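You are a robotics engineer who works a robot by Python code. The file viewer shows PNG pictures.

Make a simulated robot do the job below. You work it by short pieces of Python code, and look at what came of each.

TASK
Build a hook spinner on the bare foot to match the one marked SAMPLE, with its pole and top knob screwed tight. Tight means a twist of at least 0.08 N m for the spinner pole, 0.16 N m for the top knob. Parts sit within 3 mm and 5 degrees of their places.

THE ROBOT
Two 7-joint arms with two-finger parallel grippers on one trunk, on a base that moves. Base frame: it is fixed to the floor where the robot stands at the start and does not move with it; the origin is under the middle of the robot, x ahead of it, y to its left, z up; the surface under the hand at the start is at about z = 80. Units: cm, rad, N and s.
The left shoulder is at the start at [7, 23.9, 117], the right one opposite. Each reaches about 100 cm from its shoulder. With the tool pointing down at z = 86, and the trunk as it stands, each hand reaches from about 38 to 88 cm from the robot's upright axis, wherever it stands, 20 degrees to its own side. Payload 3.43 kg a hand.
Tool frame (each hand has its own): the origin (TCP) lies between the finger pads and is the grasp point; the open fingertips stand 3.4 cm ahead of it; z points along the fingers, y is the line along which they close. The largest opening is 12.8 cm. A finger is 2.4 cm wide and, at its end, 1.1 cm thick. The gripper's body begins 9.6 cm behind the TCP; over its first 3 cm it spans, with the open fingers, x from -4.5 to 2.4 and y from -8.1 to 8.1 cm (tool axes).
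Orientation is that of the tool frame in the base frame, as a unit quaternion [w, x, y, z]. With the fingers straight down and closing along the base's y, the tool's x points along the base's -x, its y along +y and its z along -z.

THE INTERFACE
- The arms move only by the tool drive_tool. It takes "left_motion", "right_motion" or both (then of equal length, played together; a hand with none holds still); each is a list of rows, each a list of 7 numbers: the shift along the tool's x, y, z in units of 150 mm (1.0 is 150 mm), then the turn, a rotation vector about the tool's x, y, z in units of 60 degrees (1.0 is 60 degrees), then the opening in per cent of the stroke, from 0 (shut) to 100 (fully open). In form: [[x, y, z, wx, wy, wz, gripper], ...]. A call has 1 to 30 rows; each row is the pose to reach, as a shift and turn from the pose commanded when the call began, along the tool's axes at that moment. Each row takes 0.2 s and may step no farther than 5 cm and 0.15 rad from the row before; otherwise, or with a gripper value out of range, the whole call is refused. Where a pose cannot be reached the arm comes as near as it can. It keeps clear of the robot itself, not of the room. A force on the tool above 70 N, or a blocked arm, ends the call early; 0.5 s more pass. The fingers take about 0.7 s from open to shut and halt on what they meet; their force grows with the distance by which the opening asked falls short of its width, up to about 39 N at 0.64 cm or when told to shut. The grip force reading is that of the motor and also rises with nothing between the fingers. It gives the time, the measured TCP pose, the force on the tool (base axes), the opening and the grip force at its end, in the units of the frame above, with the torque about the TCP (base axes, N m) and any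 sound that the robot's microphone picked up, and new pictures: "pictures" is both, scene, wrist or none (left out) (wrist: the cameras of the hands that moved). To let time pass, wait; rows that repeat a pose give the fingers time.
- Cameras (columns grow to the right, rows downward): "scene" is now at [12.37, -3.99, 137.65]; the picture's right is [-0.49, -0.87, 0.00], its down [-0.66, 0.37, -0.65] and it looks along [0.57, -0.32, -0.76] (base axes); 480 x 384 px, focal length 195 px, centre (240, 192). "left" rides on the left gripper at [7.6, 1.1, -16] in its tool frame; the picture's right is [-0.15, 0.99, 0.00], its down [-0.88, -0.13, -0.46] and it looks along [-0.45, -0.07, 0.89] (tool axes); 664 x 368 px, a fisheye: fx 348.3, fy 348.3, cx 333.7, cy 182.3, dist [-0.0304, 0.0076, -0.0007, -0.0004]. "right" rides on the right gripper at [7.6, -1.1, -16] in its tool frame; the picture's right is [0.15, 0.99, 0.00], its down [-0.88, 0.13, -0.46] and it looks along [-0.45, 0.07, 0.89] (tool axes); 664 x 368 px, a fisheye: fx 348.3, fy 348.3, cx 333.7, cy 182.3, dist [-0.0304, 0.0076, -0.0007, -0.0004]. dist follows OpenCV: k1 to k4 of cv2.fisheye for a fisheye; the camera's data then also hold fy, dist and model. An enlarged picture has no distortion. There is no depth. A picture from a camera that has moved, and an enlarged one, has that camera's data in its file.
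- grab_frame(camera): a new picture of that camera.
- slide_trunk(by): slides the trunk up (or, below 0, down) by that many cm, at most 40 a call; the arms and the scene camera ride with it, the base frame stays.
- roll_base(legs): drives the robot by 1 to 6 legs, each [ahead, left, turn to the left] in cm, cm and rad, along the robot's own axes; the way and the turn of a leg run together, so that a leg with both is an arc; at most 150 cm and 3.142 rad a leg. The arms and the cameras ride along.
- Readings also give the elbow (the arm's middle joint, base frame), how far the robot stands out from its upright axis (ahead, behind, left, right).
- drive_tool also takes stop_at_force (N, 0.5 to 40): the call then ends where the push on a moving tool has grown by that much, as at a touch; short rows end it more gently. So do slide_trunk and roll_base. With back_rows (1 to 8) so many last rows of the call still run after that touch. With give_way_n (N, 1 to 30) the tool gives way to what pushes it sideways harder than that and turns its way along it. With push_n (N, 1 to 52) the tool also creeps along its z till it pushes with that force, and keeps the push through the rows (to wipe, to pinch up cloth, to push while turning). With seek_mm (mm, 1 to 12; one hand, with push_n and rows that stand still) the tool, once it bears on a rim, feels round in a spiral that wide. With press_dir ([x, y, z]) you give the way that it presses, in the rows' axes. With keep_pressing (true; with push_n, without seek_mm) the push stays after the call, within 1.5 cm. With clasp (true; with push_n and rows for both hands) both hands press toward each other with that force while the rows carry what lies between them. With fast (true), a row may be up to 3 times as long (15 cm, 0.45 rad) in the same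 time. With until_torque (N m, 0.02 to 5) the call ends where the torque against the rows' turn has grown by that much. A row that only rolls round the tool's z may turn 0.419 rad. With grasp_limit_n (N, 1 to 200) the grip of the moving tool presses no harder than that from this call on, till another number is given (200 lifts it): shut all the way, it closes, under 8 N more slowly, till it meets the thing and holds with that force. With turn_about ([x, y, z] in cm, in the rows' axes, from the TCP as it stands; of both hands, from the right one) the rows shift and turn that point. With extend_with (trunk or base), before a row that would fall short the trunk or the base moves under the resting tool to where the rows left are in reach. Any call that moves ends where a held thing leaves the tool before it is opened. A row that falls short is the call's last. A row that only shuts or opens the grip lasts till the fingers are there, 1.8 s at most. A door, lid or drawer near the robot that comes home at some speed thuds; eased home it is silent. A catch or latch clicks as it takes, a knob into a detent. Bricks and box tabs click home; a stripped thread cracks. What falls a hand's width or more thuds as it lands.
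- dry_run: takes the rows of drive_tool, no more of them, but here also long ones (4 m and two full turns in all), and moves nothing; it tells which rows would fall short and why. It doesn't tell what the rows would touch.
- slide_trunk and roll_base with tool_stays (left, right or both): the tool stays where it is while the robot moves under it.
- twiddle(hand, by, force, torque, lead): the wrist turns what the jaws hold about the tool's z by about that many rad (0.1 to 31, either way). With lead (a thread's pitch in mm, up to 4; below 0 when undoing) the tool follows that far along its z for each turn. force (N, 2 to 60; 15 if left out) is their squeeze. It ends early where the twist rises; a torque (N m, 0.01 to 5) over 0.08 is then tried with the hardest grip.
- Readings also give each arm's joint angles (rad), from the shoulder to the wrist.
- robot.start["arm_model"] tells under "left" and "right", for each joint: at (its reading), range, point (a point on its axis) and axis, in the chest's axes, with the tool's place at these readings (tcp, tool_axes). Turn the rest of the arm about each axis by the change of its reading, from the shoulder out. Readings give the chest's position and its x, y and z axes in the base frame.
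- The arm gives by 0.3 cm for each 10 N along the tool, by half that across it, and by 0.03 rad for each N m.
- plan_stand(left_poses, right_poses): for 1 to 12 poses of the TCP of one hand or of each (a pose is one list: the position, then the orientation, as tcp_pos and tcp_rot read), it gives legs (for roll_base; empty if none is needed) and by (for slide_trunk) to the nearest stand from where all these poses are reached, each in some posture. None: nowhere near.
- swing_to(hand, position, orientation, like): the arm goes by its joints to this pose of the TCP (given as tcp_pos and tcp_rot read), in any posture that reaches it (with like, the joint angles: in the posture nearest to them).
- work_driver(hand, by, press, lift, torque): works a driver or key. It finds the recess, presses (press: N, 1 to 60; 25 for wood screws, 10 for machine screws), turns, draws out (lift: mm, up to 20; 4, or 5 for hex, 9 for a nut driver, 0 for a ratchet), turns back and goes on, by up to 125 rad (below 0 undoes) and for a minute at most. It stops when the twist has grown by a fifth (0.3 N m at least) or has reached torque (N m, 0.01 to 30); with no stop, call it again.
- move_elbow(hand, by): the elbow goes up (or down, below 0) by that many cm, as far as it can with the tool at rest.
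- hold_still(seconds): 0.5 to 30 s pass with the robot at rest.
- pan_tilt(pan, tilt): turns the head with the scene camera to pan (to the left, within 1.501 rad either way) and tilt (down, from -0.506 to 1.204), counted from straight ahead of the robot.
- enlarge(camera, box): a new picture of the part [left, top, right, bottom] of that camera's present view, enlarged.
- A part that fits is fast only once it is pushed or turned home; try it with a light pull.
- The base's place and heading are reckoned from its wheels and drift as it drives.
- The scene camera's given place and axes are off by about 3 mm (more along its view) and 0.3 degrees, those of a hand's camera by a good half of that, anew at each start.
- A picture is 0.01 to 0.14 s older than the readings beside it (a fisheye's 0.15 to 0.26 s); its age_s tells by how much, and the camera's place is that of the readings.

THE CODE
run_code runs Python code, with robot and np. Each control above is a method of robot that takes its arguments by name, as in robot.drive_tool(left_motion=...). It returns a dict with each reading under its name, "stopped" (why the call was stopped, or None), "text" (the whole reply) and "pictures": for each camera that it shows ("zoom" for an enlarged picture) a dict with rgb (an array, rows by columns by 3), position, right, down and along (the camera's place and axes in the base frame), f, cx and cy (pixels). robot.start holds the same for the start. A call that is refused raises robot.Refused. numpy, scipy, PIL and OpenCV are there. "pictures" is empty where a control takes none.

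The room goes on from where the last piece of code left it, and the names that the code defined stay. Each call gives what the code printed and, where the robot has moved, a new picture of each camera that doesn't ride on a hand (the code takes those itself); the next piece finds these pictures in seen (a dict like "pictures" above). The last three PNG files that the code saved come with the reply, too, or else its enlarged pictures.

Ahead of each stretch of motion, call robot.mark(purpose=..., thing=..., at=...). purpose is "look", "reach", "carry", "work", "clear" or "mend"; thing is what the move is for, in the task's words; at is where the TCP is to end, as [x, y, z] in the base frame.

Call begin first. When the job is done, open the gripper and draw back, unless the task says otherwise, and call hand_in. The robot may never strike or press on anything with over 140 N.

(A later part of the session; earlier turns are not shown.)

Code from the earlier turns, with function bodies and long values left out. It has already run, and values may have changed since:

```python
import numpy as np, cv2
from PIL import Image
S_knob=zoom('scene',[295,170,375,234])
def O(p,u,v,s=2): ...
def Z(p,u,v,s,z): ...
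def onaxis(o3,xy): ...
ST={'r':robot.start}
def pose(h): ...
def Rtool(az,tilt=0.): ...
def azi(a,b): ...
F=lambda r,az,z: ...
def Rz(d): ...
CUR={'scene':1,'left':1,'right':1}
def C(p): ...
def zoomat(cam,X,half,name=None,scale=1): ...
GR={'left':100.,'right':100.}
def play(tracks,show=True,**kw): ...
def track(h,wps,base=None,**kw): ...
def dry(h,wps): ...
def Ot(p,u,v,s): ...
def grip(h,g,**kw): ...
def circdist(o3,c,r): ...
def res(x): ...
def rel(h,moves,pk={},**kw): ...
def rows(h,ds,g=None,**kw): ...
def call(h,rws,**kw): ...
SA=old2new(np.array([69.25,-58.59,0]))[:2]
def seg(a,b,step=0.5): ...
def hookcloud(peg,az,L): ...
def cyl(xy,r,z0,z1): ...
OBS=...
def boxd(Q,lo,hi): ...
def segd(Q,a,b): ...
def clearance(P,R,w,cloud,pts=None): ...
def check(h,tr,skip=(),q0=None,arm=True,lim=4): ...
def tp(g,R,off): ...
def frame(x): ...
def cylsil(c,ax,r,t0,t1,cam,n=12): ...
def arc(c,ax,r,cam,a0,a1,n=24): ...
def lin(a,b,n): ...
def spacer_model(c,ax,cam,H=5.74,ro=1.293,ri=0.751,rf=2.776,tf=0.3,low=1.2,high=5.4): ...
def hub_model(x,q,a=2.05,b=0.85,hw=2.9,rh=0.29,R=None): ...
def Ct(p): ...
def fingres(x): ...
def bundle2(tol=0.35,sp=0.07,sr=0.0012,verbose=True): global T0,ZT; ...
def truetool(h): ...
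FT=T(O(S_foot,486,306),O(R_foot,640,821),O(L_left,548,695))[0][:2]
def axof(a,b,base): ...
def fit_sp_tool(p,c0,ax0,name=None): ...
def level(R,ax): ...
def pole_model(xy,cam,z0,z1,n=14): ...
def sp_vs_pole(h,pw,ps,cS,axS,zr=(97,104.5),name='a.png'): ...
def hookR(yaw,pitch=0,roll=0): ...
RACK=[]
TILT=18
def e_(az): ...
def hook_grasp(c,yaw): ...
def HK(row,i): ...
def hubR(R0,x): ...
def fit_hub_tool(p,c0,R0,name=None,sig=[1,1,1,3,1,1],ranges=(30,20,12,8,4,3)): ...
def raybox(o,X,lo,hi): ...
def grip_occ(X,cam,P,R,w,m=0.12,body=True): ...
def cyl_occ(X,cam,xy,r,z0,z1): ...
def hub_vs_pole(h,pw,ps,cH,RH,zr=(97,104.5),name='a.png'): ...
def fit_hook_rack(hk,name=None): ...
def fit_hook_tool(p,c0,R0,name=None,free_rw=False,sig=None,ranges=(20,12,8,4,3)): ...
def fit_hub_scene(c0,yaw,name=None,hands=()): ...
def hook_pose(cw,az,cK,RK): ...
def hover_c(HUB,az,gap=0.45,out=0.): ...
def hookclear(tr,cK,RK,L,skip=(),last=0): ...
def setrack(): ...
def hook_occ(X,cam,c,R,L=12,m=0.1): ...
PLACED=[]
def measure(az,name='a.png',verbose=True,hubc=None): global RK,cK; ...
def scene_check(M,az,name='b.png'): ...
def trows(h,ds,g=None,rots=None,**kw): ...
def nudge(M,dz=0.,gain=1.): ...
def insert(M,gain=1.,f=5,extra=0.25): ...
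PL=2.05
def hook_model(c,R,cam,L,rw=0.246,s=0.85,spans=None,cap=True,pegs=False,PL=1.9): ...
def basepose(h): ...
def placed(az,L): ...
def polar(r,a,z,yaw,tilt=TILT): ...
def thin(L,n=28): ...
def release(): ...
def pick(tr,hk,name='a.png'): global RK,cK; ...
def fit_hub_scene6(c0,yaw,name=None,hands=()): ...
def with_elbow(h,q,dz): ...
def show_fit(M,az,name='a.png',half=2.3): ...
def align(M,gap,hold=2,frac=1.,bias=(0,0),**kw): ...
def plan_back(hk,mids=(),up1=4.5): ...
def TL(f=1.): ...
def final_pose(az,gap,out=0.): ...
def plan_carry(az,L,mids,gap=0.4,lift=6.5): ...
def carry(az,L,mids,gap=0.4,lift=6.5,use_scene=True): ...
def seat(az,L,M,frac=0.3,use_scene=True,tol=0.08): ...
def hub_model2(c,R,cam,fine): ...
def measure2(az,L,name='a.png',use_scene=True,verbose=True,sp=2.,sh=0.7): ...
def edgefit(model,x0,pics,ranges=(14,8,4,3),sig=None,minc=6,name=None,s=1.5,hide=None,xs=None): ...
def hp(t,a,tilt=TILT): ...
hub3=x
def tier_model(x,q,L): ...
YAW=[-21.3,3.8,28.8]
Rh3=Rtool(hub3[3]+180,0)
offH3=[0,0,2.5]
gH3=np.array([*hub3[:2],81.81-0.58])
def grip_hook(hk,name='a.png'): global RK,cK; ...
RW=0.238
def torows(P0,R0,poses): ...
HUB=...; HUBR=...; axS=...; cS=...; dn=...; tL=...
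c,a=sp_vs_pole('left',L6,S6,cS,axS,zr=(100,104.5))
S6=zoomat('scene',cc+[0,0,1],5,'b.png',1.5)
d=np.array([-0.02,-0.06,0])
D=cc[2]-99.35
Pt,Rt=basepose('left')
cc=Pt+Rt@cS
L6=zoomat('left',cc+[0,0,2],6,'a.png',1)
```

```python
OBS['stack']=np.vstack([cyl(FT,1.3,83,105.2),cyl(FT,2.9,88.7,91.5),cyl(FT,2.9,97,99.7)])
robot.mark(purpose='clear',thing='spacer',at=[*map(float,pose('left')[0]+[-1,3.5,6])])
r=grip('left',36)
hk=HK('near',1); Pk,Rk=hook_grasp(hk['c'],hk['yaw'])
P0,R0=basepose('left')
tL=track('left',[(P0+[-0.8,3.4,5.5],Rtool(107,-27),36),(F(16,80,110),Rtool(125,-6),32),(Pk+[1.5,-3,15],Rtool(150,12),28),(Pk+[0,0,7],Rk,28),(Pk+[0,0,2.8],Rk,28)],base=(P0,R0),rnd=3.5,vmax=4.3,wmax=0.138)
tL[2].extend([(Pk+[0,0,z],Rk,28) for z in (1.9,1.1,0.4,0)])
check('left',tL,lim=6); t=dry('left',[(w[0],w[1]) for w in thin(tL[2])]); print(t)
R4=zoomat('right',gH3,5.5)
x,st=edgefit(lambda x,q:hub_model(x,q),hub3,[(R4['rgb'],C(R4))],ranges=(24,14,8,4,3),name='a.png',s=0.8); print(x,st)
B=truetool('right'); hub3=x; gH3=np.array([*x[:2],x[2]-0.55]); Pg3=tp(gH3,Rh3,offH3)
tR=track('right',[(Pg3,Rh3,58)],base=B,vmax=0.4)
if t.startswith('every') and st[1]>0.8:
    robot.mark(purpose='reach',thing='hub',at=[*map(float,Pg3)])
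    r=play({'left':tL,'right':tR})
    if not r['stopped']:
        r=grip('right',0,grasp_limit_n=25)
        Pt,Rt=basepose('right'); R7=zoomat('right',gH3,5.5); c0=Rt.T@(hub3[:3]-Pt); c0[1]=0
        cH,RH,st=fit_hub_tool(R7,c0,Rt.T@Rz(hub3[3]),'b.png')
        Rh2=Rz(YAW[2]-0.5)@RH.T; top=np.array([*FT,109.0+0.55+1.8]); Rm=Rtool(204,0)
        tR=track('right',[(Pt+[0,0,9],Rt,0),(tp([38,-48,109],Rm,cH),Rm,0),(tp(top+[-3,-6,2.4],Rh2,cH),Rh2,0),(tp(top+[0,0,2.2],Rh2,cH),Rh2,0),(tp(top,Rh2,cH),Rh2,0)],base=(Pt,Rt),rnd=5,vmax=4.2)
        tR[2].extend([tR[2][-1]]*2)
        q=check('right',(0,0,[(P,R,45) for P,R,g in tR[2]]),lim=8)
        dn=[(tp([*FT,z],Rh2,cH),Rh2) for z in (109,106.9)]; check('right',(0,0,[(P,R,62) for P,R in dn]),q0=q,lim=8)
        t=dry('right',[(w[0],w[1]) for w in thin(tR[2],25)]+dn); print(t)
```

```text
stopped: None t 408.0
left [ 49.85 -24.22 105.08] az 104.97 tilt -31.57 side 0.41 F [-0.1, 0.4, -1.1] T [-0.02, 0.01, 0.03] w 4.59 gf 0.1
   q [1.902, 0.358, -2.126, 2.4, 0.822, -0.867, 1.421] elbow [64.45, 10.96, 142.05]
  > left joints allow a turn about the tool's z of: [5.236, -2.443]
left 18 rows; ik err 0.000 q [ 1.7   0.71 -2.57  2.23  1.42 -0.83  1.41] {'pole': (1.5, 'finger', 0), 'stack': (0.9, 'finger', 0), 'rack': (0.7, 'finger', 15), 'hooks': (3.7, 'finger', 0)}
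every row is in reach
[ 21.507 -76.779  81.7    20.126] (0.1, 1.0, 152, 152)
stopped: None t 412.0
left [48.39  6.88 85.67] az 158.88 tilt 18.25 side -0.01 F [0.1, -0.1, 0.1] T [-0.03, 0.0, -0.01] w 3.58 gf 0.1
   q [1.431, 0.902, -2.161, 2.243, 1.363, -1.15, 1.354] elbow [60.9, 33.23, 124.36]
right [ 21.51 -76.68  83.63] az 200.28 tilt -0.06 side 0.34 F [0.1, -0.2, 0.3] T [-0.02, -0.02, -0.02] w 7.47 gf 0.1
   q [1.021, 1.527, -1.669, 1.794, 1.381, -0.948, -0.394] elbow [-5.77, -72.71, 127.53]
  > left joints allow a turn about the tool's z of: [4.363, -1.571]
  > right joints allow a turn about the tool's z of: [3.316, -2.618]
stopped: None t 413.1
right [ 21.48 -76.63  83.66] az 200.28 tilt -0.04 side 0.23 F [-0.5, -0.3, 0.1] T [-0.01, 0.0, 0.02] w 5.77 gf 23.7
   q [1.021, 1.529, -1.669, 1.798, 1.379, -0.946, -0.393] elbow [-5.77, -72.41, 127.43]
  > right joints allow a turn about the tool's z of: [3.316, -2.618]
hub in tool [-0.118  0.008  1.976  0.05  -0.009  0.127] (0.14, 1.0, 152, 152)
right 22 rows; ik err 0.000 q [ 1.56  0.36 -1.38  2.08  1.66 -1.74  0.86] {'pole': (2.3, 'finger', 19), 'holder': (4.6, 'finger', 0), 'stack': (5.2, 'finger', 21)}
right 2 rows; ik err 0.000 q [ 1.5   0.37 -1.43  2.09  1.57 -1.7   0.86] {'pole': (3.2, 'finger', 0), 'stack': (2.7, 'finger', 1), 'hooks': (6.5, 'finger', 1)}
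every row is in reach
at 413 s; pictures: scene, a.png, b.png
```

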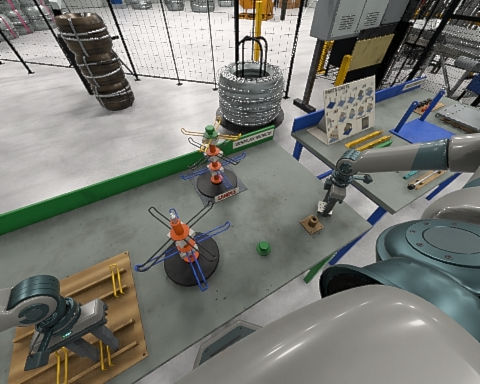

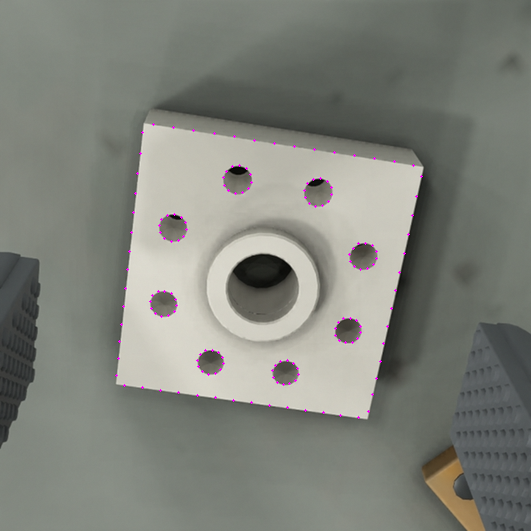

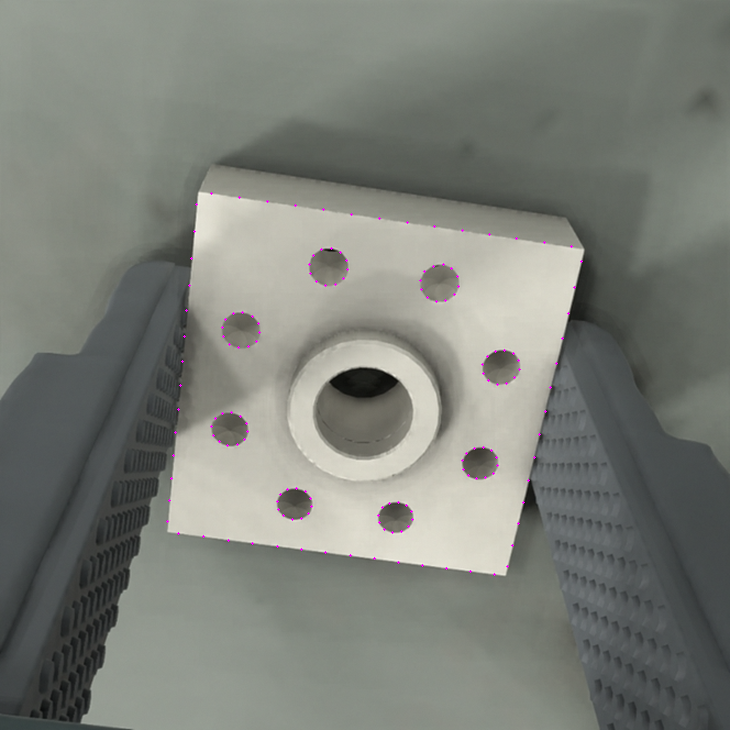

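```python
robot.mark(purpose='carry',thing='hub',at=[*map(float,dn[-1][0])])
r=play({'right':tR}); CUR['scene']=max(CUR.values())+1
R8=zoomat('right',[*FT,109.5],5.5); S8=zoomat('scene',[*FT,109],5)
def hub_vs_stack(h,pw,ps,cH,RH,name='a.png'):
    Pt,Rt=truetool(h); c=Pt+Rt@cH; R0=Rt@RH; qs=C(ps); qw=C(pw); w=ST['r'][h+'_grip_width']
    def model(x,q):
        cam=q['position']; R=hubR(R0,x[3:6])
        if q is qs:
            d=x[9:12]; return hub_model(c+x[:3]+x[6:9]-d,q,R=R)+hub_model2(HUB[:3]-d,HUBR,cam,False)
        return hub_model(c+x[:3],q,R=R)+hub_model2(HUB[:3]-x[6:9],HUBR,cam,False)
    def hide(x,q,X):
        cam=q['position']; hid=grip_occ(X,cam,Pt,Rt,w,m=0.3 if q is qs else 0.1)
        low=raybox(R0.T@(cam-c),(X-c)@R0,[-3.15,-3.15,-2],[3.15,3.15,0])|cyl_occ(X,cam,FT,2.95,99.3,99.7)|cyl_occ(X,cam,FT,1.45,99.3,105.2)
        for a in PLACED: low|=hook_occ(X,cam,HUB[:3]+2.05*e_(a)+[0,0,.25],Rz(a))
        hid[152:]|=low[152:]; return hid
    x,st=edgefit(model,np.zeros(12),[(pw['rgb'],qw),(ps['rgb'],qs)],sig=[.05,.05,.05,1,1,1,.1,.1,.1,.03,.03,.03],name=name,s=1.1,hide=hide)
    R=hubR(R0,x[3:6]); cc=c+x[:3]+x[6:9]; print('fit',cc,'slip',x[:6],'cam',x[6:9],x[9:12],'yaw',azi(0*R[:,0],R[:,0]),st,'OFFSET',cc[:2]-FT); return cc,R
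c,R_=hub_vs_stack('right',R8,S8,cH,RH)
```

```text
stopped: None t 417.8
right [ 50.13 -24.98 113.09] az 208.24 tilt 0.08 side -0.33 F [0.4, 0.0, 0.2] T [0.0, 0.03, -0.03] w 5.77 gf 23.6
   q [1.621, 0.356, -1.442, 2.1, 1.681, -1.677, 0.89] elbow [39.89, -56.99, 133.22]
  > right joints allow a turn about the tool's z of: [2.094, -3.84]
fit [ 50.146 -24.984 111.231] slip [ 0.007  0.002  0.011  0.003  0.049 -0.033] cam [-0.19  -0.092  0.064] [ 0.007 -0.011 -0.   ] yaw 27.989833407037608 (0.15, 0.99, 257, 258) OFFSET [0.066 0.304]
at 418 s; pictures: scene, a.png
```

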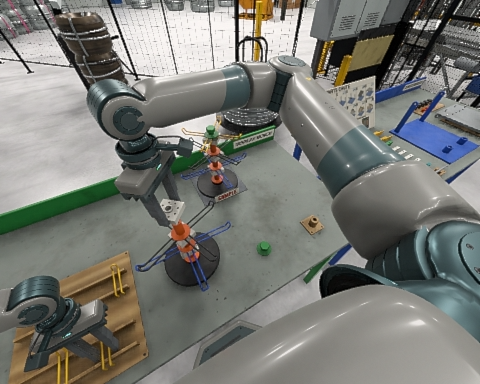

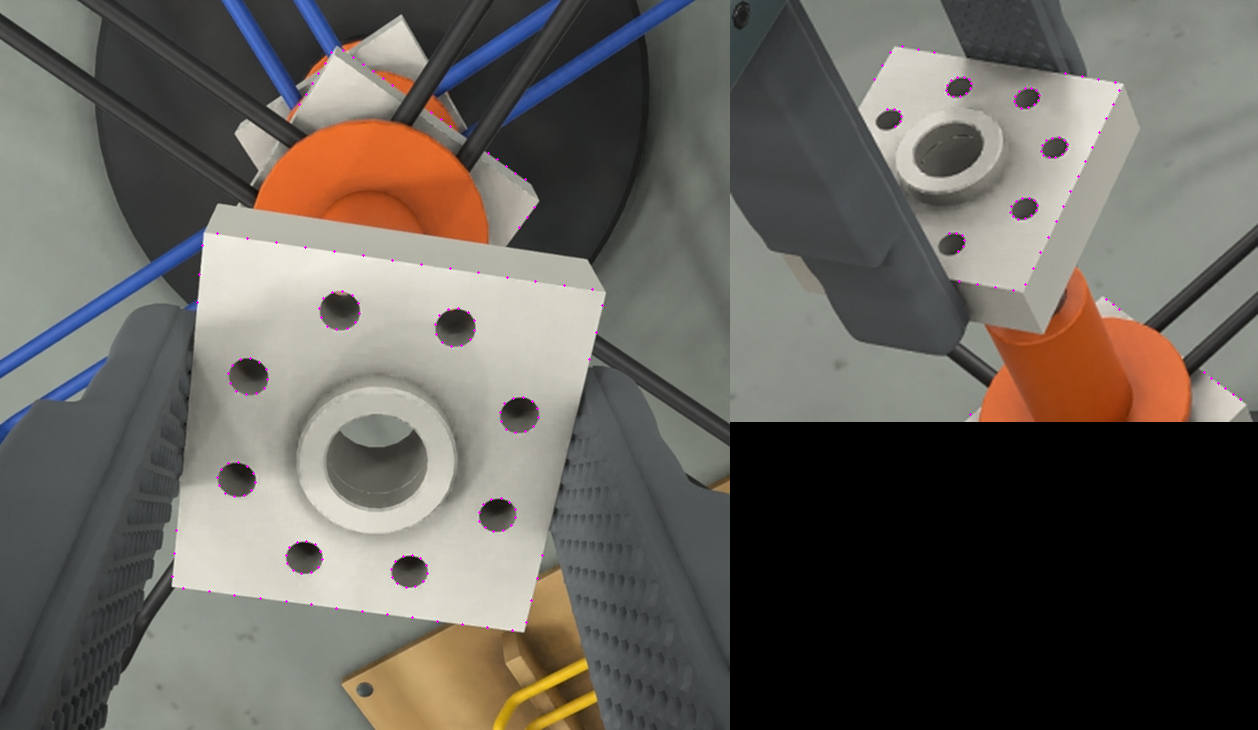

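```python
print(OBS.keys(), RW, PL, TILT)
print(RACK)
print(pose('left'),pose('right'))
```

```text
dict_keys(['sample', 'pole', 'wall', 'knob', 'holder', 'stack', 'rack', 'hooks']) 0.238 2.05 18
[{'col': 'yellow', 'c': array([58.058, -2.111, 83.27 ]), 'yaw': -21.33, 'row': 'far', 'i': 0}, {'col': 'blue', 'c': array([59.882,  2.559, 83.27 ]), 'yaw': -21.33, 'row': 'far', 'i': 1, 'gone': True}, {'col': 'black', 'c': array([61.712,  7.218, 83.27 ]), 'yaw': -21.33, 'row': 'far', 'i': 2, 'gone': True}, {'col': 'black', 'c': array([63.519, 11.873, 83.27 ]), 'yaw': -21.33, 'row': 'far', 'i': 3, 'gone': True}, {'col': 'yellow', 'c': array([65.302, 16.512, 83.27 ]), 'yaw': -21.33, 'row': 'far', 'i': 4}, {'col': 'blue', 'c': array([67.123, 21.198, 83.27 ]), 'yaw': -21.33, 'row': 'far', 'i': 5, 'gone': True}, {'col': 'black', 'c': array([42.215,  4.093, 83.27 ]), 'yaw': -21.33, 'row': 'near', 'i': 0, 'gone': True}, {'col': 'yellow', 'c': array([44.018,  8.748, 83.27 ]), 'yaw': -21.33, 'row': 'near', 'i': 1}, {'col': 'blue', 'c': array([45.845, 13.419, 83.27 ]), 'yaw': -21.33, 'row': 'near', 'i': 2, 'gone': True}, {'col': 'yellow', 'c': array([47.636, 18.063, 83.27 ]), 'yaw': -21.33, 'row': 'near', 'i': 3}, {'col': 'blue', 'c': array([49.501, 22.764, 83.27 ]), 'yaw': -21.33, 'row': 'near', 'i': 4, 'gone': True}, {'col': 'black', 'c': array([51.289, 27.391, 83.27 ]), 'yaw': -21.33, 'row': 'near', 'i': 5, 'gone': True}]
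(array([48.5 ,  7.09, 85.44]), array([[-0.886,  0.362, -0.289],
       [ 0.345,  0.932,  0.11 ],
       [ 0.309, -0.002, -0.951]])) (array([ 50.13, -24.98, 113.09]), array([[-0.881, -0.473,  0.001],
       [-0.473,  0.881, -0.006],
       [ 0.001, -0.006, -1.   ]]))
at 418 s; pictures: none, as the robot has not moved
```

```python
d=FT-c[:2]; print(d)
P=pose('right')[0]
robot.mark(purpose='carry',thing='hub',at=[float(P[0]+d[0]),float(P[1]+d[1]),float(P[2]-4.3)])
r=rows('right',[[0.6*d[0],0.6*d[1],-0.02],[d[0],d[1],-0.1],[d[0],d[1],-0.1],[d[0],d[1],-0.1]])
CUR['scene']=max(CUR.values())+1
c,R=hub_vs_stack('right',zoomat('right',[*FT,109.5],5.5),zoomat('scene',[*FT,109],5),cH,RH)
```

```text
[-0.066 -0.304]
stopped: None t 419.6
right [ 49.91 -25.57 113.01] az 208.24 tilt 0.08 side -0.33 F [0.2, 0.0, -0.7] T [0.04, -0.01, 0.0] w 5.77 gf 23.7
   q [1.62, 0.37, -1.442, 2.107, 1.679, -1.677, 0.883] elbow [39.7, -57.54, 133.07]
  > right joints allow a turn about the tool's z of: [2.094, -3.84]
fit [ 50.042 -25.49  111.143] slip [ 0.006  0.004  0.011 -0.011  0.046  0.005] cam [ 0.059  0.075 -0.02 ] [ 0.012 -0.011  0.01 ] yaw 28.083413523991034 (0.14, 0.97, 238, 245) OFFSET [-0.038 -0.202]
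at 420 s; pictures: scene, a.png
```

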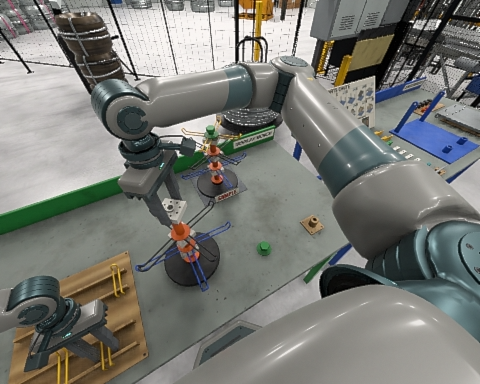

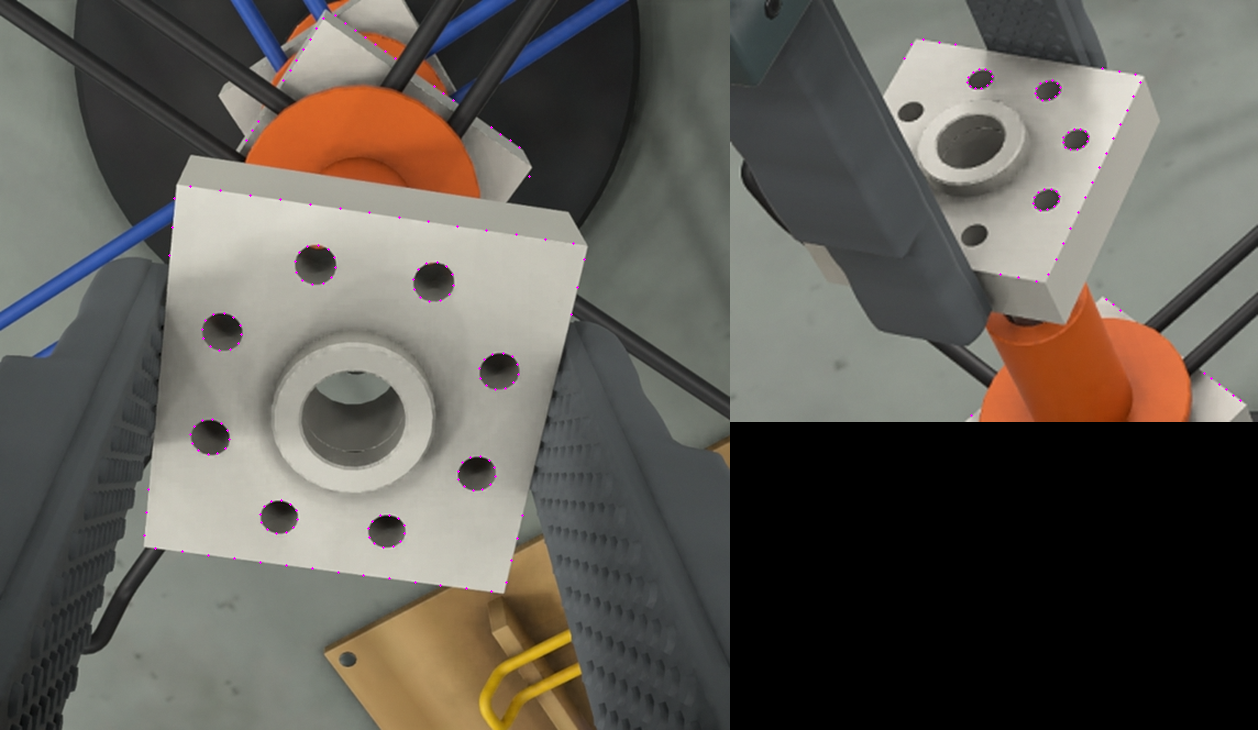

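```python
d=FT-c[:2]
r=rows('right',[[0.6*d[0],0.6*d[1],-0.25],[d[0],d[1],-0.7],[d[0],d[1],-1.15],[d[0],d[1],-1.4],[d[0],d[1],-1.4],[d[0],d[1],-1.4]],stop_at_force=4)
CUR['scene']=max(CUR.values())+1
c,R=hub_vs_stack('right',zoomat('right',[*FT,108.5],5.5),zoomat('scene',[*FT,108.5],5),cH,RH)
```

```text
stopped: None t 421.0
right [ 49.9  -25.5  111.64] az 208.24 tilt 0.08 side -0.33 F [0.4, 0.4, -1.0] T [0.0, 0.02, -0.04] w 5.77 gf 23.5
   q [1.599, 0.368, -1.457, 2.11, 1.649, -1.667, 0.887] elbow [39.88, -57.24, 131.93]
  > right joints allow a turn about the tool's z of: [2.094, -3.84]
fit [ 50.063 -25.36  109.788] slip [0.003 0.003 0.023 0.006 0.103 0.011] cam [-0.095  0.008  0.078] [ 0.002 -0.011  0.004] yaw 28.008460102235407 (0.12, 0.96, 248, 252) OFFSET [-0.017 -0.072]
at 421 s; pictures: scene, a.png
```

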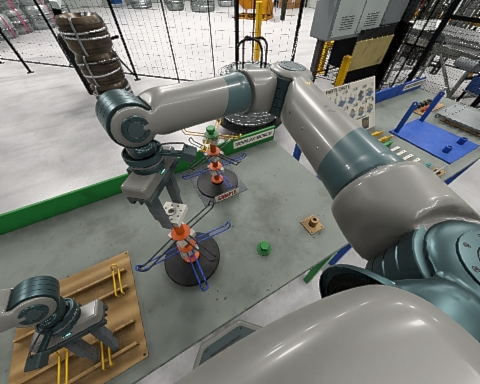

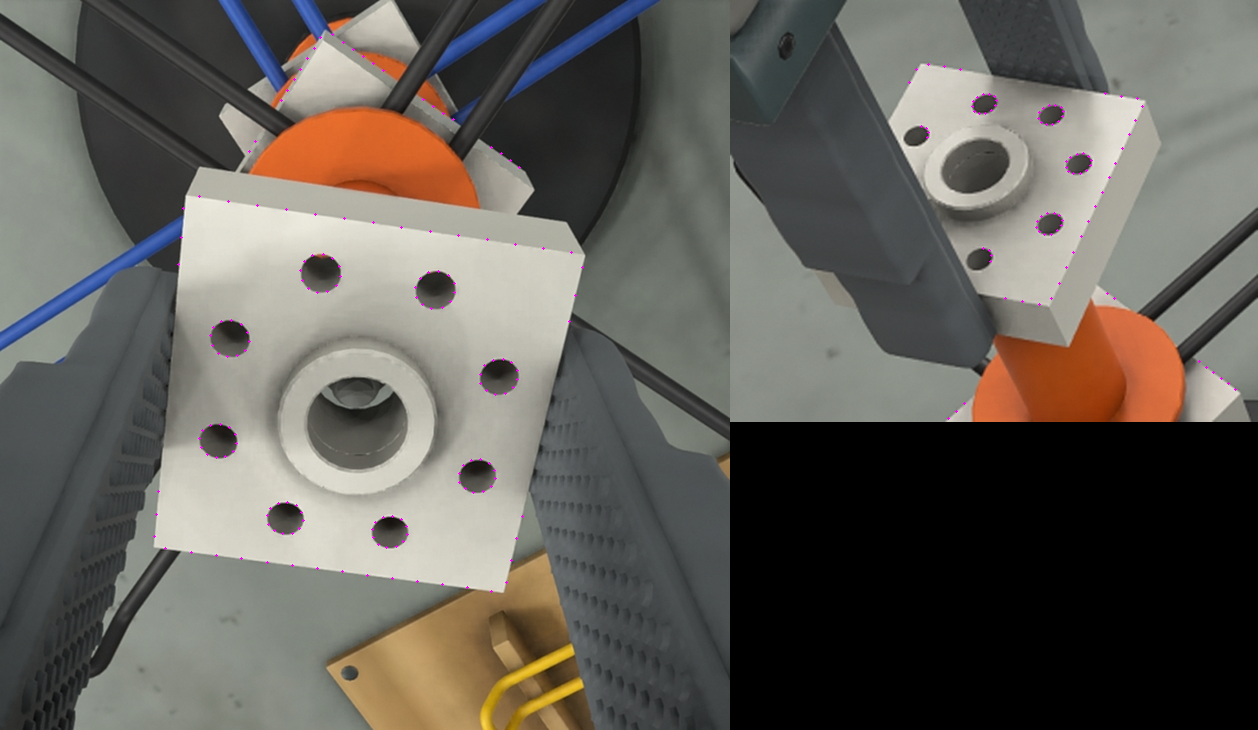

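```python
d=FT-c[:2]; dep=c[2]-106.93
zs=[0.1,0.25,0.4,0.55,0.75,1.1,1.5,1.9,2.3,2.55,dep-0.1,dep+0.05,dep+0.2]
r=rows('right',[[d[0]*min(1,0.6*(i+1)),d[1]*min(1,0.6*(i+1)),-z] for i,z in enumerate(zs)],stop_at_force=4)
CUR['scene']=max(CUR.values())+1
c,R=hub_vs_stack('right',zoomat('right',[*FT,107],5.5),zoomat('scene',[*FT,107],5),cH,RH)
```

```text
stopped: stopped in row 13 (right hand): the force on the tool changed by as much as was asked; the commanded pose now lies on the row's line, as far along as the tool got t 424.3
right [ 50.01 -25.24 108.76] az 208.24 tilt 0.08 side -0.33 F [-0.7, -1.5, 0.3] T [-0.02, 0.01, 0.0] w 5.77 gf 23.3
   q [1.553, 0.365, -1.491, 2.114, 1.588, -1.648, 0.887] elbow [40.01, -57.31, 129.88]
  > right joints allow a turn about the tool's z of: [2.094, -3.84]
  > stopped in row 13 (right hand): the force on the tool changed by as much as was asked; the commanded pose now lies on the row's line, as far along as the tool got
fit [ 50.156 -25.25  106.915] slip [ 0.007  0.001  0.007 -0.008  0.054  0.057] cam [-0.028  0.03  -0.009] [-0.001 -0.001  0.003] yaw 28.11807158449106 (0.13, 1.0, 249, 249) OFFSET [0.077 0.037]
at 424 s; pictures: scene, a.png
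```

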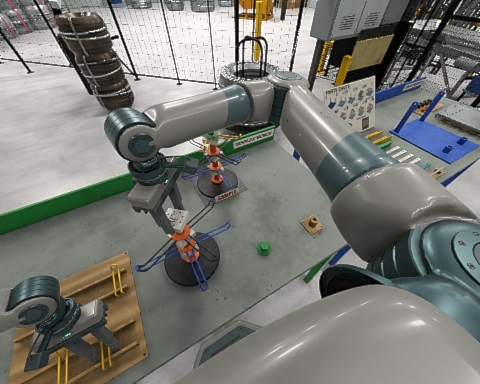

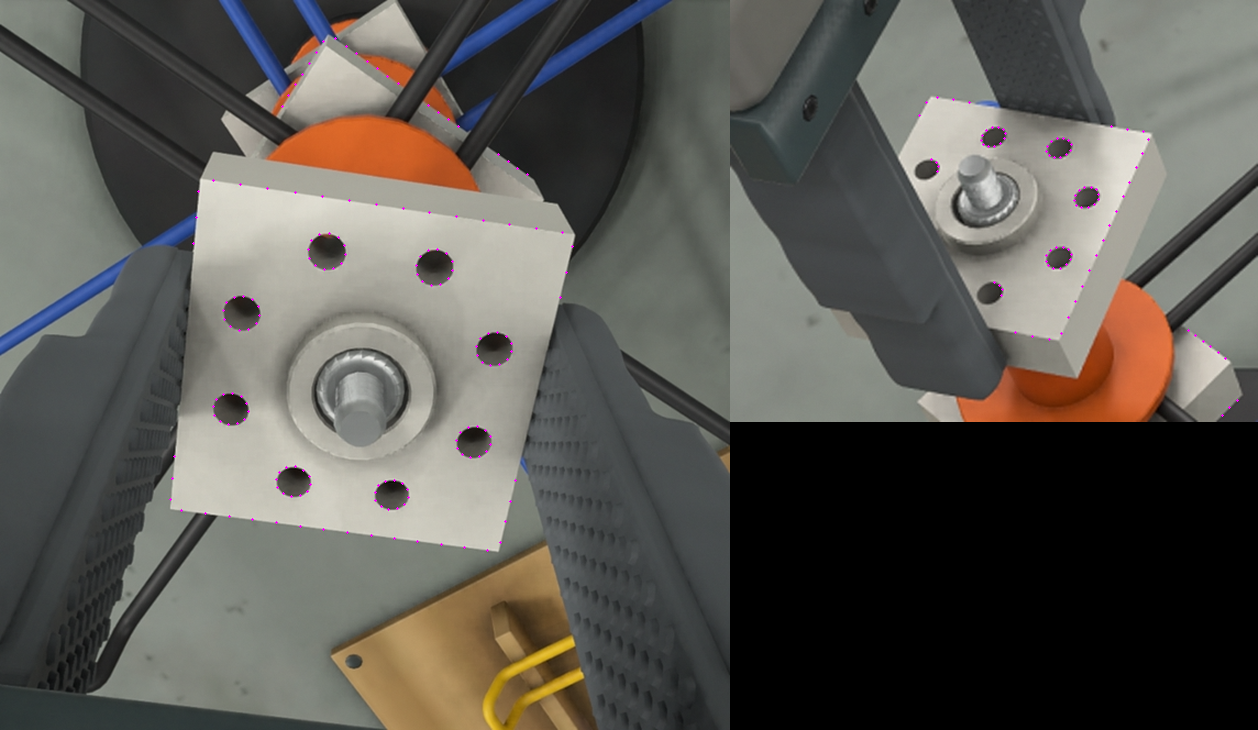

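```python
pk=zoomat('scene',[31.8,-45.1,82],5,'k.png',2)
print(pk['rgb'].shape)
ps=zoomat('scene',[*SA,109],6,'s.png',2)
print(OBS['knob'].min(0),OBS['knob'].max(0),OBS['holder'].min(0),OBS['holder'].max(0))
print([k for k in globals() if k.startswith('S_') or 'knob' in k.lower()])
```

```text
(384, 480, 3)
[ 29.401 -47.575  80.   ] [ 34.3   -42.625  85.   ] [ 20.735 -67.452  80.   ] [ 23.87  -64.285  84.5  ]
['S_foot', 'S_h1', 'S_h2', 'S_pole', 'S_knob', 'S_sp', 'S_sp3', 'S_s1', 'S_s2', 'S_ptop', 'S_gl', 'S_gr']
at 424 s; pictures: k.png, s.png
```

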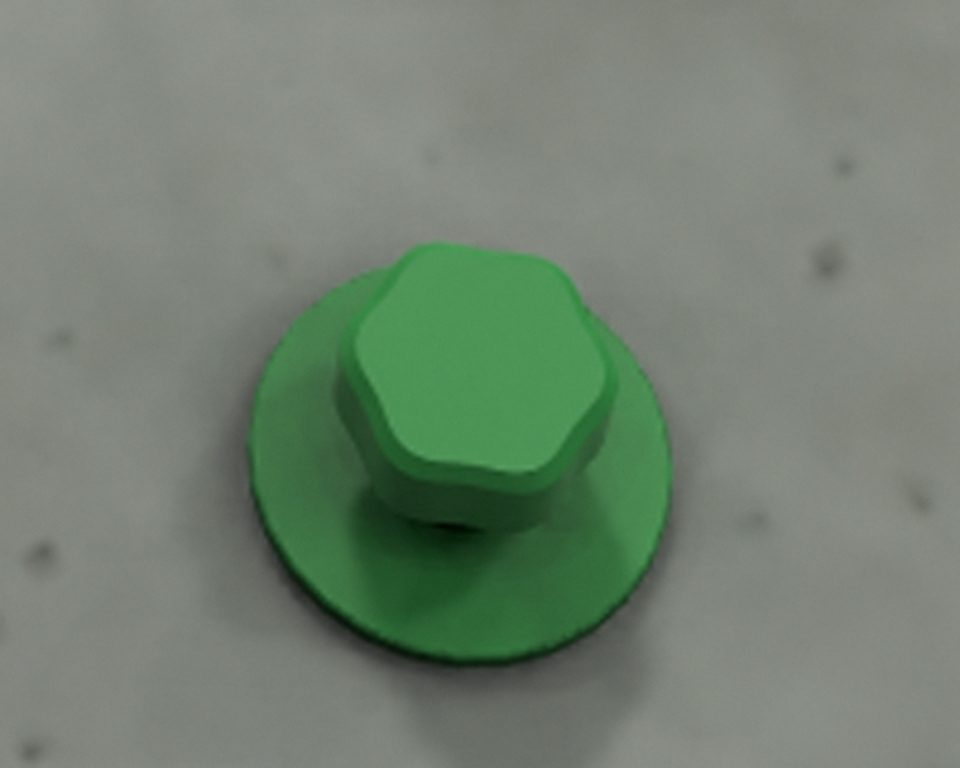

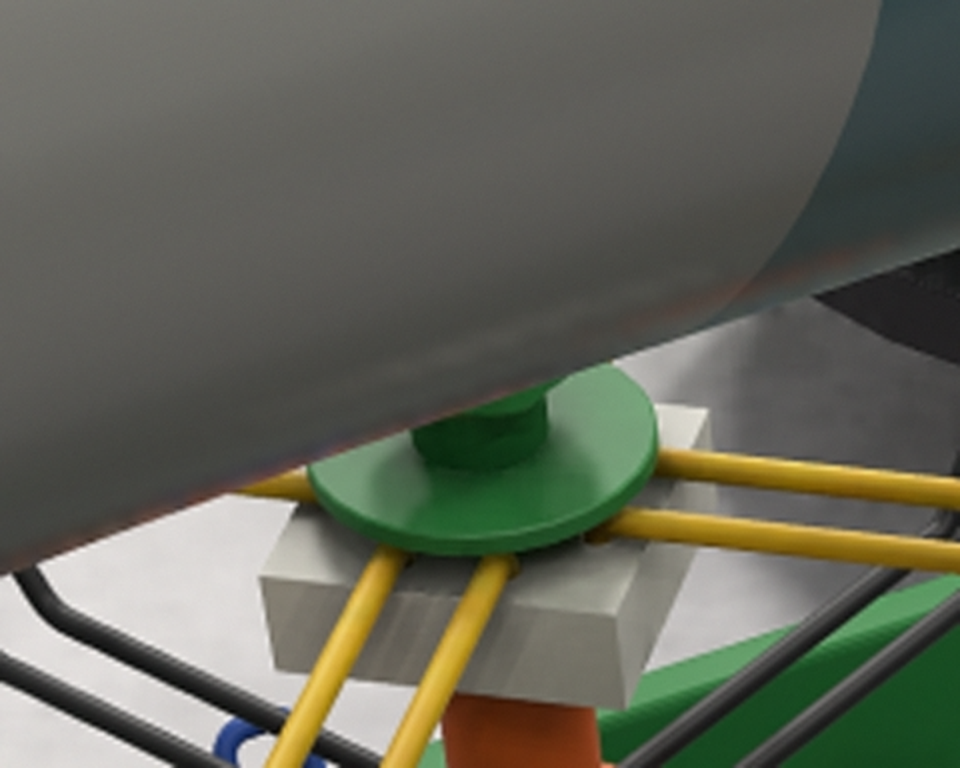

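```python
print(S_knob['st'] if 'st' in S_knob else None, C(S_knob)['position'], C(pk)['position'])
Image.fromarray(S_knob['rgb']).resize((960,768),Image.LANCZOS).save('k0.png')
```

```text
None [ 12.572  -4.358 137.354] [ 18.387 -14.644 150.943]
at 424 s; pictures: k0.png
```

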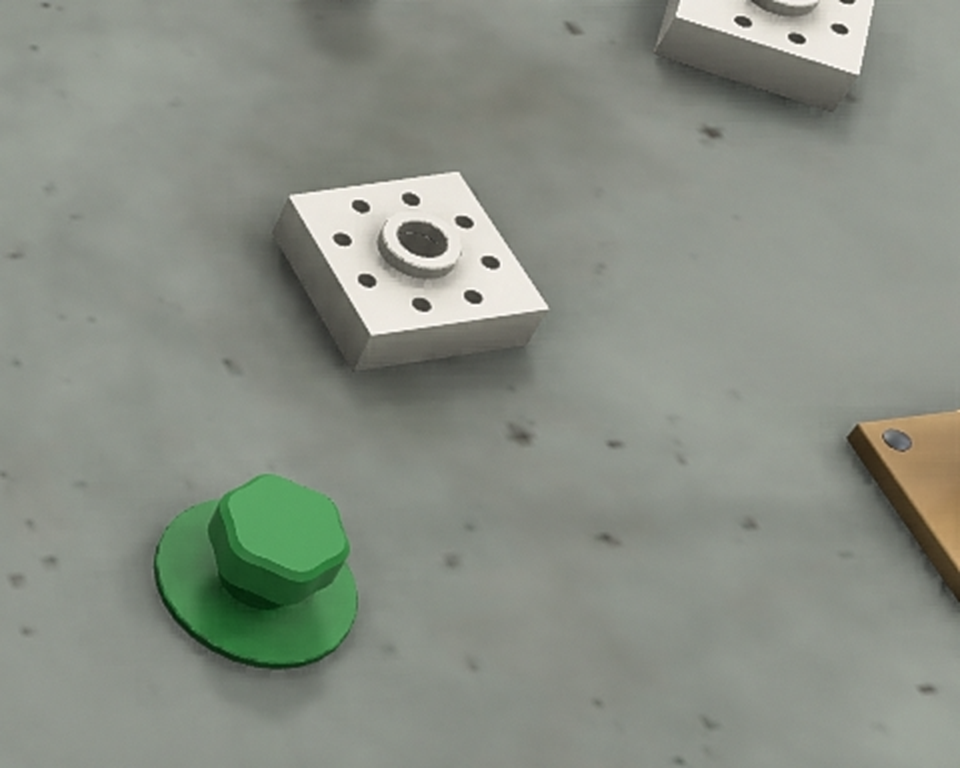

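```python
def lobed(c,R,r0,a,t0=0,t1=360,n=48):
    t=np.radians(np.linspace(t0,t1,n)); r=r0+a*np.cos(6*t)
    return c+np.stack([r*np.cos(t),r*np.sin(t),0*t],1)@R.T
qa=C(pk); qb=C(S_knob)
# initial from clicked points
fl=[Z(pk,u,v,2,80.33) for u,v in[(250,440),(670,470),(470,657),(330,600),(620,590)]]
fl=np.array(fl); A=np.c_[2*fl[:,:2],np.ones(len(fl))]; s=np.linalg.lstsq(A,(fl[:,:2]**2).sum(1),rcond=None)[0]; print(s[:2],np.sqrt(s[2]+s[0]**2+s[1]**2))
X,e=onaxis(O(pk,480,360,2),s[:2]); print(X,e)
lob=[Z(pk,u,v,2,X[2])-X for u,v in[(356,345),(412,453),(535,470),(605,378),(552,265),(430,247)]]
print([(round(np.hypot(*l[:2]),2),round(np.degrees(np.arctan2(l[1],l[0]))%60,1)) for l in lob])
ph=np.mean([np.degrees(np.arctan2(l[1],l[0]))%60 for l in lob])
def km(x,q):
    c=np.array([x[0],x[1],80.03]); up=np.array([0,0,1.]); cam=q['position']
    return [arc(c+0.3*up,up,x[2],cam,-135,135,50),lobed(c+x[3]*up,Rz(x[4]),x[5],x[6])]
x,st=edgefit(km,[*s[:2],2.8,X[2]-80.03,ph,1.5,0.07],[(pk['rgb'],qa)],ranges=(5,3,2),name='a.png',s=2,minc=3); print(x,st)
x2,st=edgefit(km,x,[(S_knob['rgb'],qb)],ranges=(5,3,2),name='b.png',s=2,minc=3); print(x2,st)
KN=x.copy()
```

```text
[ 31.795 -44.893] 2.7627247882492996
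[ 31.776 -44.901  83.092] 0.021509143273712828
[(np.float64(1.6), np.float64(32.0)), (np.float64(1.59), np.float64(32.0)), (np.float64(1.6), np.float64(30.7)), (np.float64(1.6), np.float64(30.6)), (np.float64(1.68), np.float64(31.1)), (np.float64(1.66), np.float64(28.0))]
[ 31.78  -44.897   2.794   3.095  30.628   1.522   0.075] (0.18, 0.82, 84, 98)
[ 31.826 -44.891   2.794   3.167  30.956   1.548   0.068] (0.35, 0.89, 98, 98)
at 424 s; pictures: a.png, b.png
```

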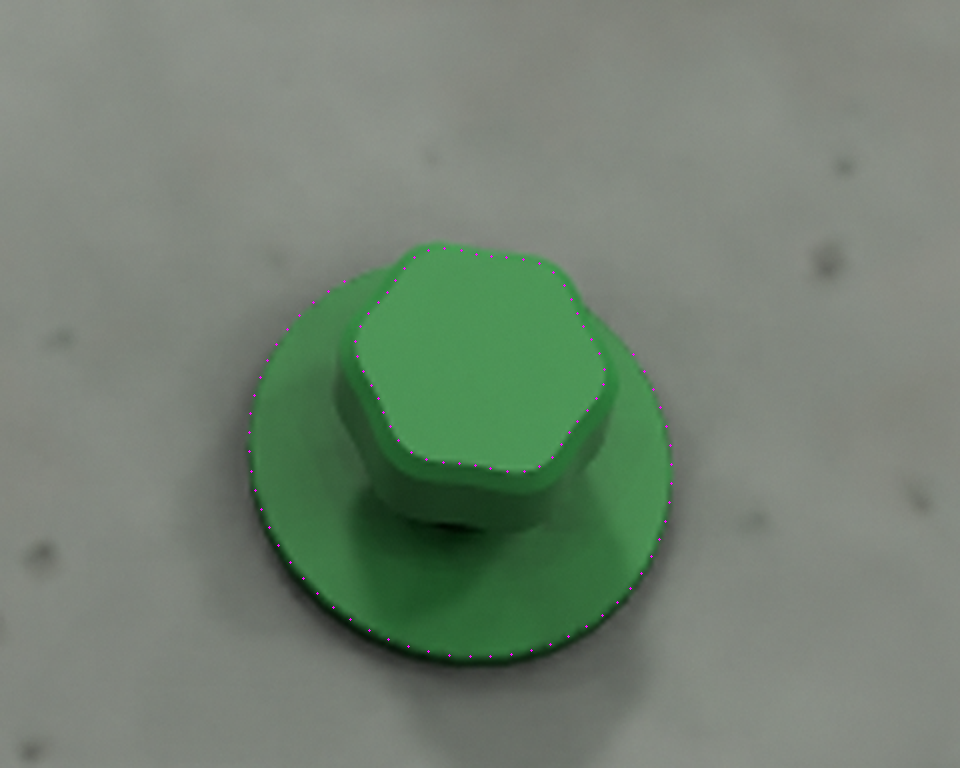

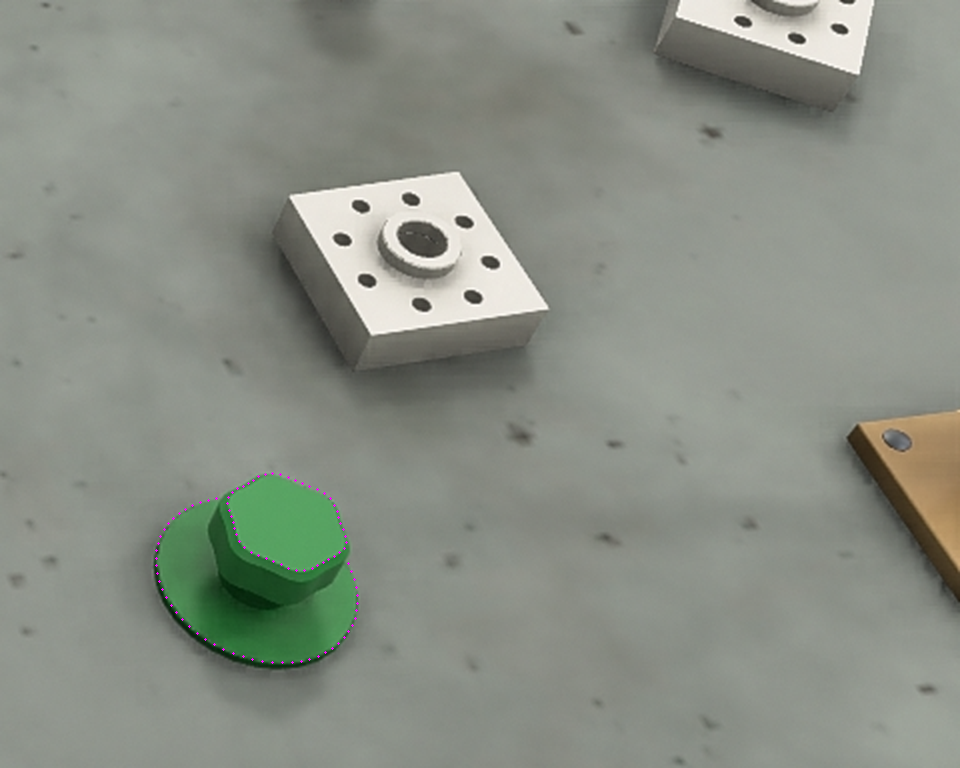

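```python
KC=np.array([31.79,-44.9,80.03]); KH=3.12
OBS['stack']=np.vstack([OBS['stack'],cyl(FT,2.9,105.1,107)])
P0,R0=basepose('right'); Rk=Rtool(210.7,0); Pk=KC+[0,0,4.35]
wp=[(P0+[0,0,5.5],R0,62),(F(15,-133,112.5),Rk,55),(Pk+[0,0,14],Rk,48),(Pk+[0,0,3],Rk,45)]
GRs=GR['right']; GR['right']=62
trR=track('right',wp,base=(P0,R0),rnd=4.,vmax=4.3); GR['right']=GRs
trR[2].extend([(Pk+[0,0,z],Rk,45) for z in (2.0,1.1,0.4,0)])
check('right',trR,lim=5)
print(dry('right',[(w[0],w[1]) for w in thin(trR[2])]))
print(np.round([w[0] for w in trR[2]],1))
```

```text
right 18 rows; ik err 0.012 q [ 1.03  1.04 -1.71  2.33  0.93 -1.34  0.49] {'pole': (3.1, 'finger', 2), 'knob': (0.2, 'finger', 12), 'stack': (1.1, 'finger', 0)}
right hand would fall short: row 9, 10 (row 9: joint 4 at its end (1 is at the shoulder); short by 2.2 cm and 0.0 rad; another posture of the arm reaches the last pose; with extend_with the robot looks for a place from which the rows are in reach)
[[ 50.  -25.3 110.3]
 [ 49.9 -25.5 112.9]
 [ 47.9 -27.6 113.9]
 [ 45.  -30.7 113.4]
 [ 42.2 -33.7 112.9]
 [ 39.7 -36.4 111.5]
 [ 37.7 -38.5 108.8]
 [ 35.9 -40.5 105.6]
 [ 34.1 -42.4 102.4]
 [ 32.5 -44.1  99.1]
 [ 31.8 -44.9  95.3]
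 [ 31.8 -44.9  91.1]
 [ 31.8 -44.9  88.4]
 [ 31.8 -44.9  87.4]
 [ 31.8 -44.9  86.4]
 [ 31.8 -44.9  85.5]
 [ 31.8 -44.9  84.8]
 [ 31.8 -44.9  84.4]]
at 424 s; pictures: scene
```

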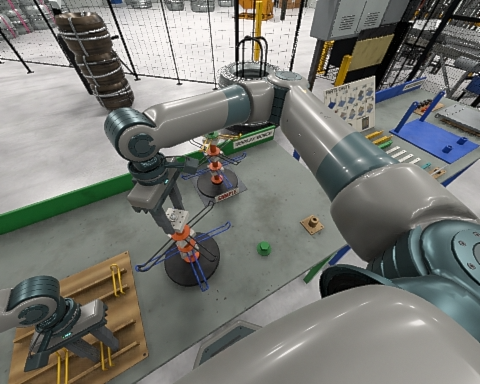

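```python
wp=[(P0+[0,0,5.5],R0,62),(F(15,-122,112.),Rk,55),(np.array([35.6,-45.0,97.]),Rk,48),(Pk+[0,0,5.5],Rk,45),(Pk+[0,0,3],Rk,45)]
GRs=GR['right']; GR['right']=62
trR=track('right',wp,base=(P0,R0),rnd=4.,vmax=4.3); GR['right']=GRs
trR[2].extend([(Pk+[0,0,z],Rk,45) for z in (2.0,1.1,0.4,0)])
check('right',trR,lim=6)
print(dry('right',[(w[0],w[1]) for w in thin(trR[2])]))
print(np.round([w[0] for w in trR[2]],1))
```

```text
right 18 rows; ik err 0.000 q [ 1.03  1.04 -1.71  2.33  0.93 -1.34  0.49] {'pole': (2.5, 'finger', 2), 'knob': (0.2, 'finger', 12), 'stack': (1.1, 'finger', 0)}
every row is in reach
[[ 50.  -25.3 110.3]
 [ 49.9 -25.5 112.8]
 [ 48.5 -27.8 113.8]
 [ 46.3 -31.3 113.2]
 [ 44.2 -34.7 112.6]
 [ 42.2 -37.7 111.2]
 [ 40.6 -39.7 108.4]
 [ 39.1 -41.3 105. ]
 [ 37.6 -42.9 101.5]
 [ 36.  -44.3  98. ]
 [ 34.3 -44.9  94.5]
 [ 32.2 -44.9  90.3]
 [ 31.8 -44.9  88.4]
 [ 31.8 -44.9  87.4]
 [ 31.8 -44.9  86.4]
 [ 31.8 -44.9  85.5]
 [ 31.8 -44.9  84.8]
 [ 31.8 -44.9  84.4]]
at 424 s; pictures: scene
```

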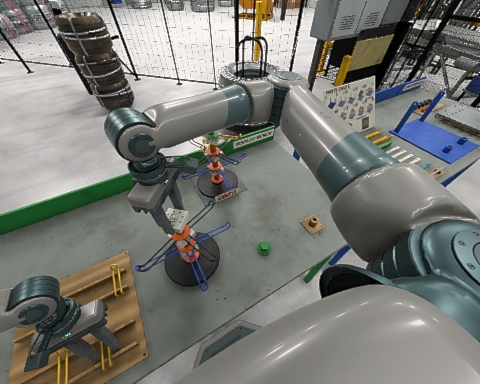

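```python
robot.mark(purpose='clear',thing='hub',at=[*map(float,P0+[0,0,5.5])])
r=grip('right',62)
robot.mark(purpose='reach',thing='top knob',at=[*map(float,Pk)])
r=play({'right':trR})
CUR['scene']=max(CUR.values())+1
HUB2,HUBR2=HUB.copy(),HUBR.copy()
PLACED.clear()
HUB,HUBR=fit_hub_scene6(np.array([*FT,106.93]),28.1,name='a.png'); zt=HUB[2]
pw=zoomat('right',KC+[0,0,2],5,'b.png')
```

```text
stopped: None t 424.8
right [ 50.07 -25.22 108.79] az 208.24 tilt 0.08 side -0.33 F [-0.1, -0.3, 1.2] T [0.0, 0.02, -0.02] w 7.97 gf 0.0
   q [1.555, 0.363, -1.492, 2.112, 1.59, -1.648, 0.887] elbow [39.82, -57.4, 130.29]
  > right joints allow a turn about the tool's z of: [2.094, -3.84]
stopped: None t 429.6
right [ 31.75 -44.82  84.27] az 210.96 tilt -0.08 side -0.14 F [-0.9, 0.0, -0.1] T [-0.01, 0.0, 0.01] w 5.77 gf 0.1
   q [1.016, 1.028, -1.714, 2.342, 0.916, -1.351, 0.501] elbow [12.65, -71.23, 117.44]
  > right joints allow a turn about the tool's z of: [2.618, -3.84]
hub [ 50.152 -25.253 106.931] yaw 28.14 lean toward az -34 by 0.20 (0.13, 1.0, 142, 142)
at 430 s; pictures: scene, a.png, b.png
```

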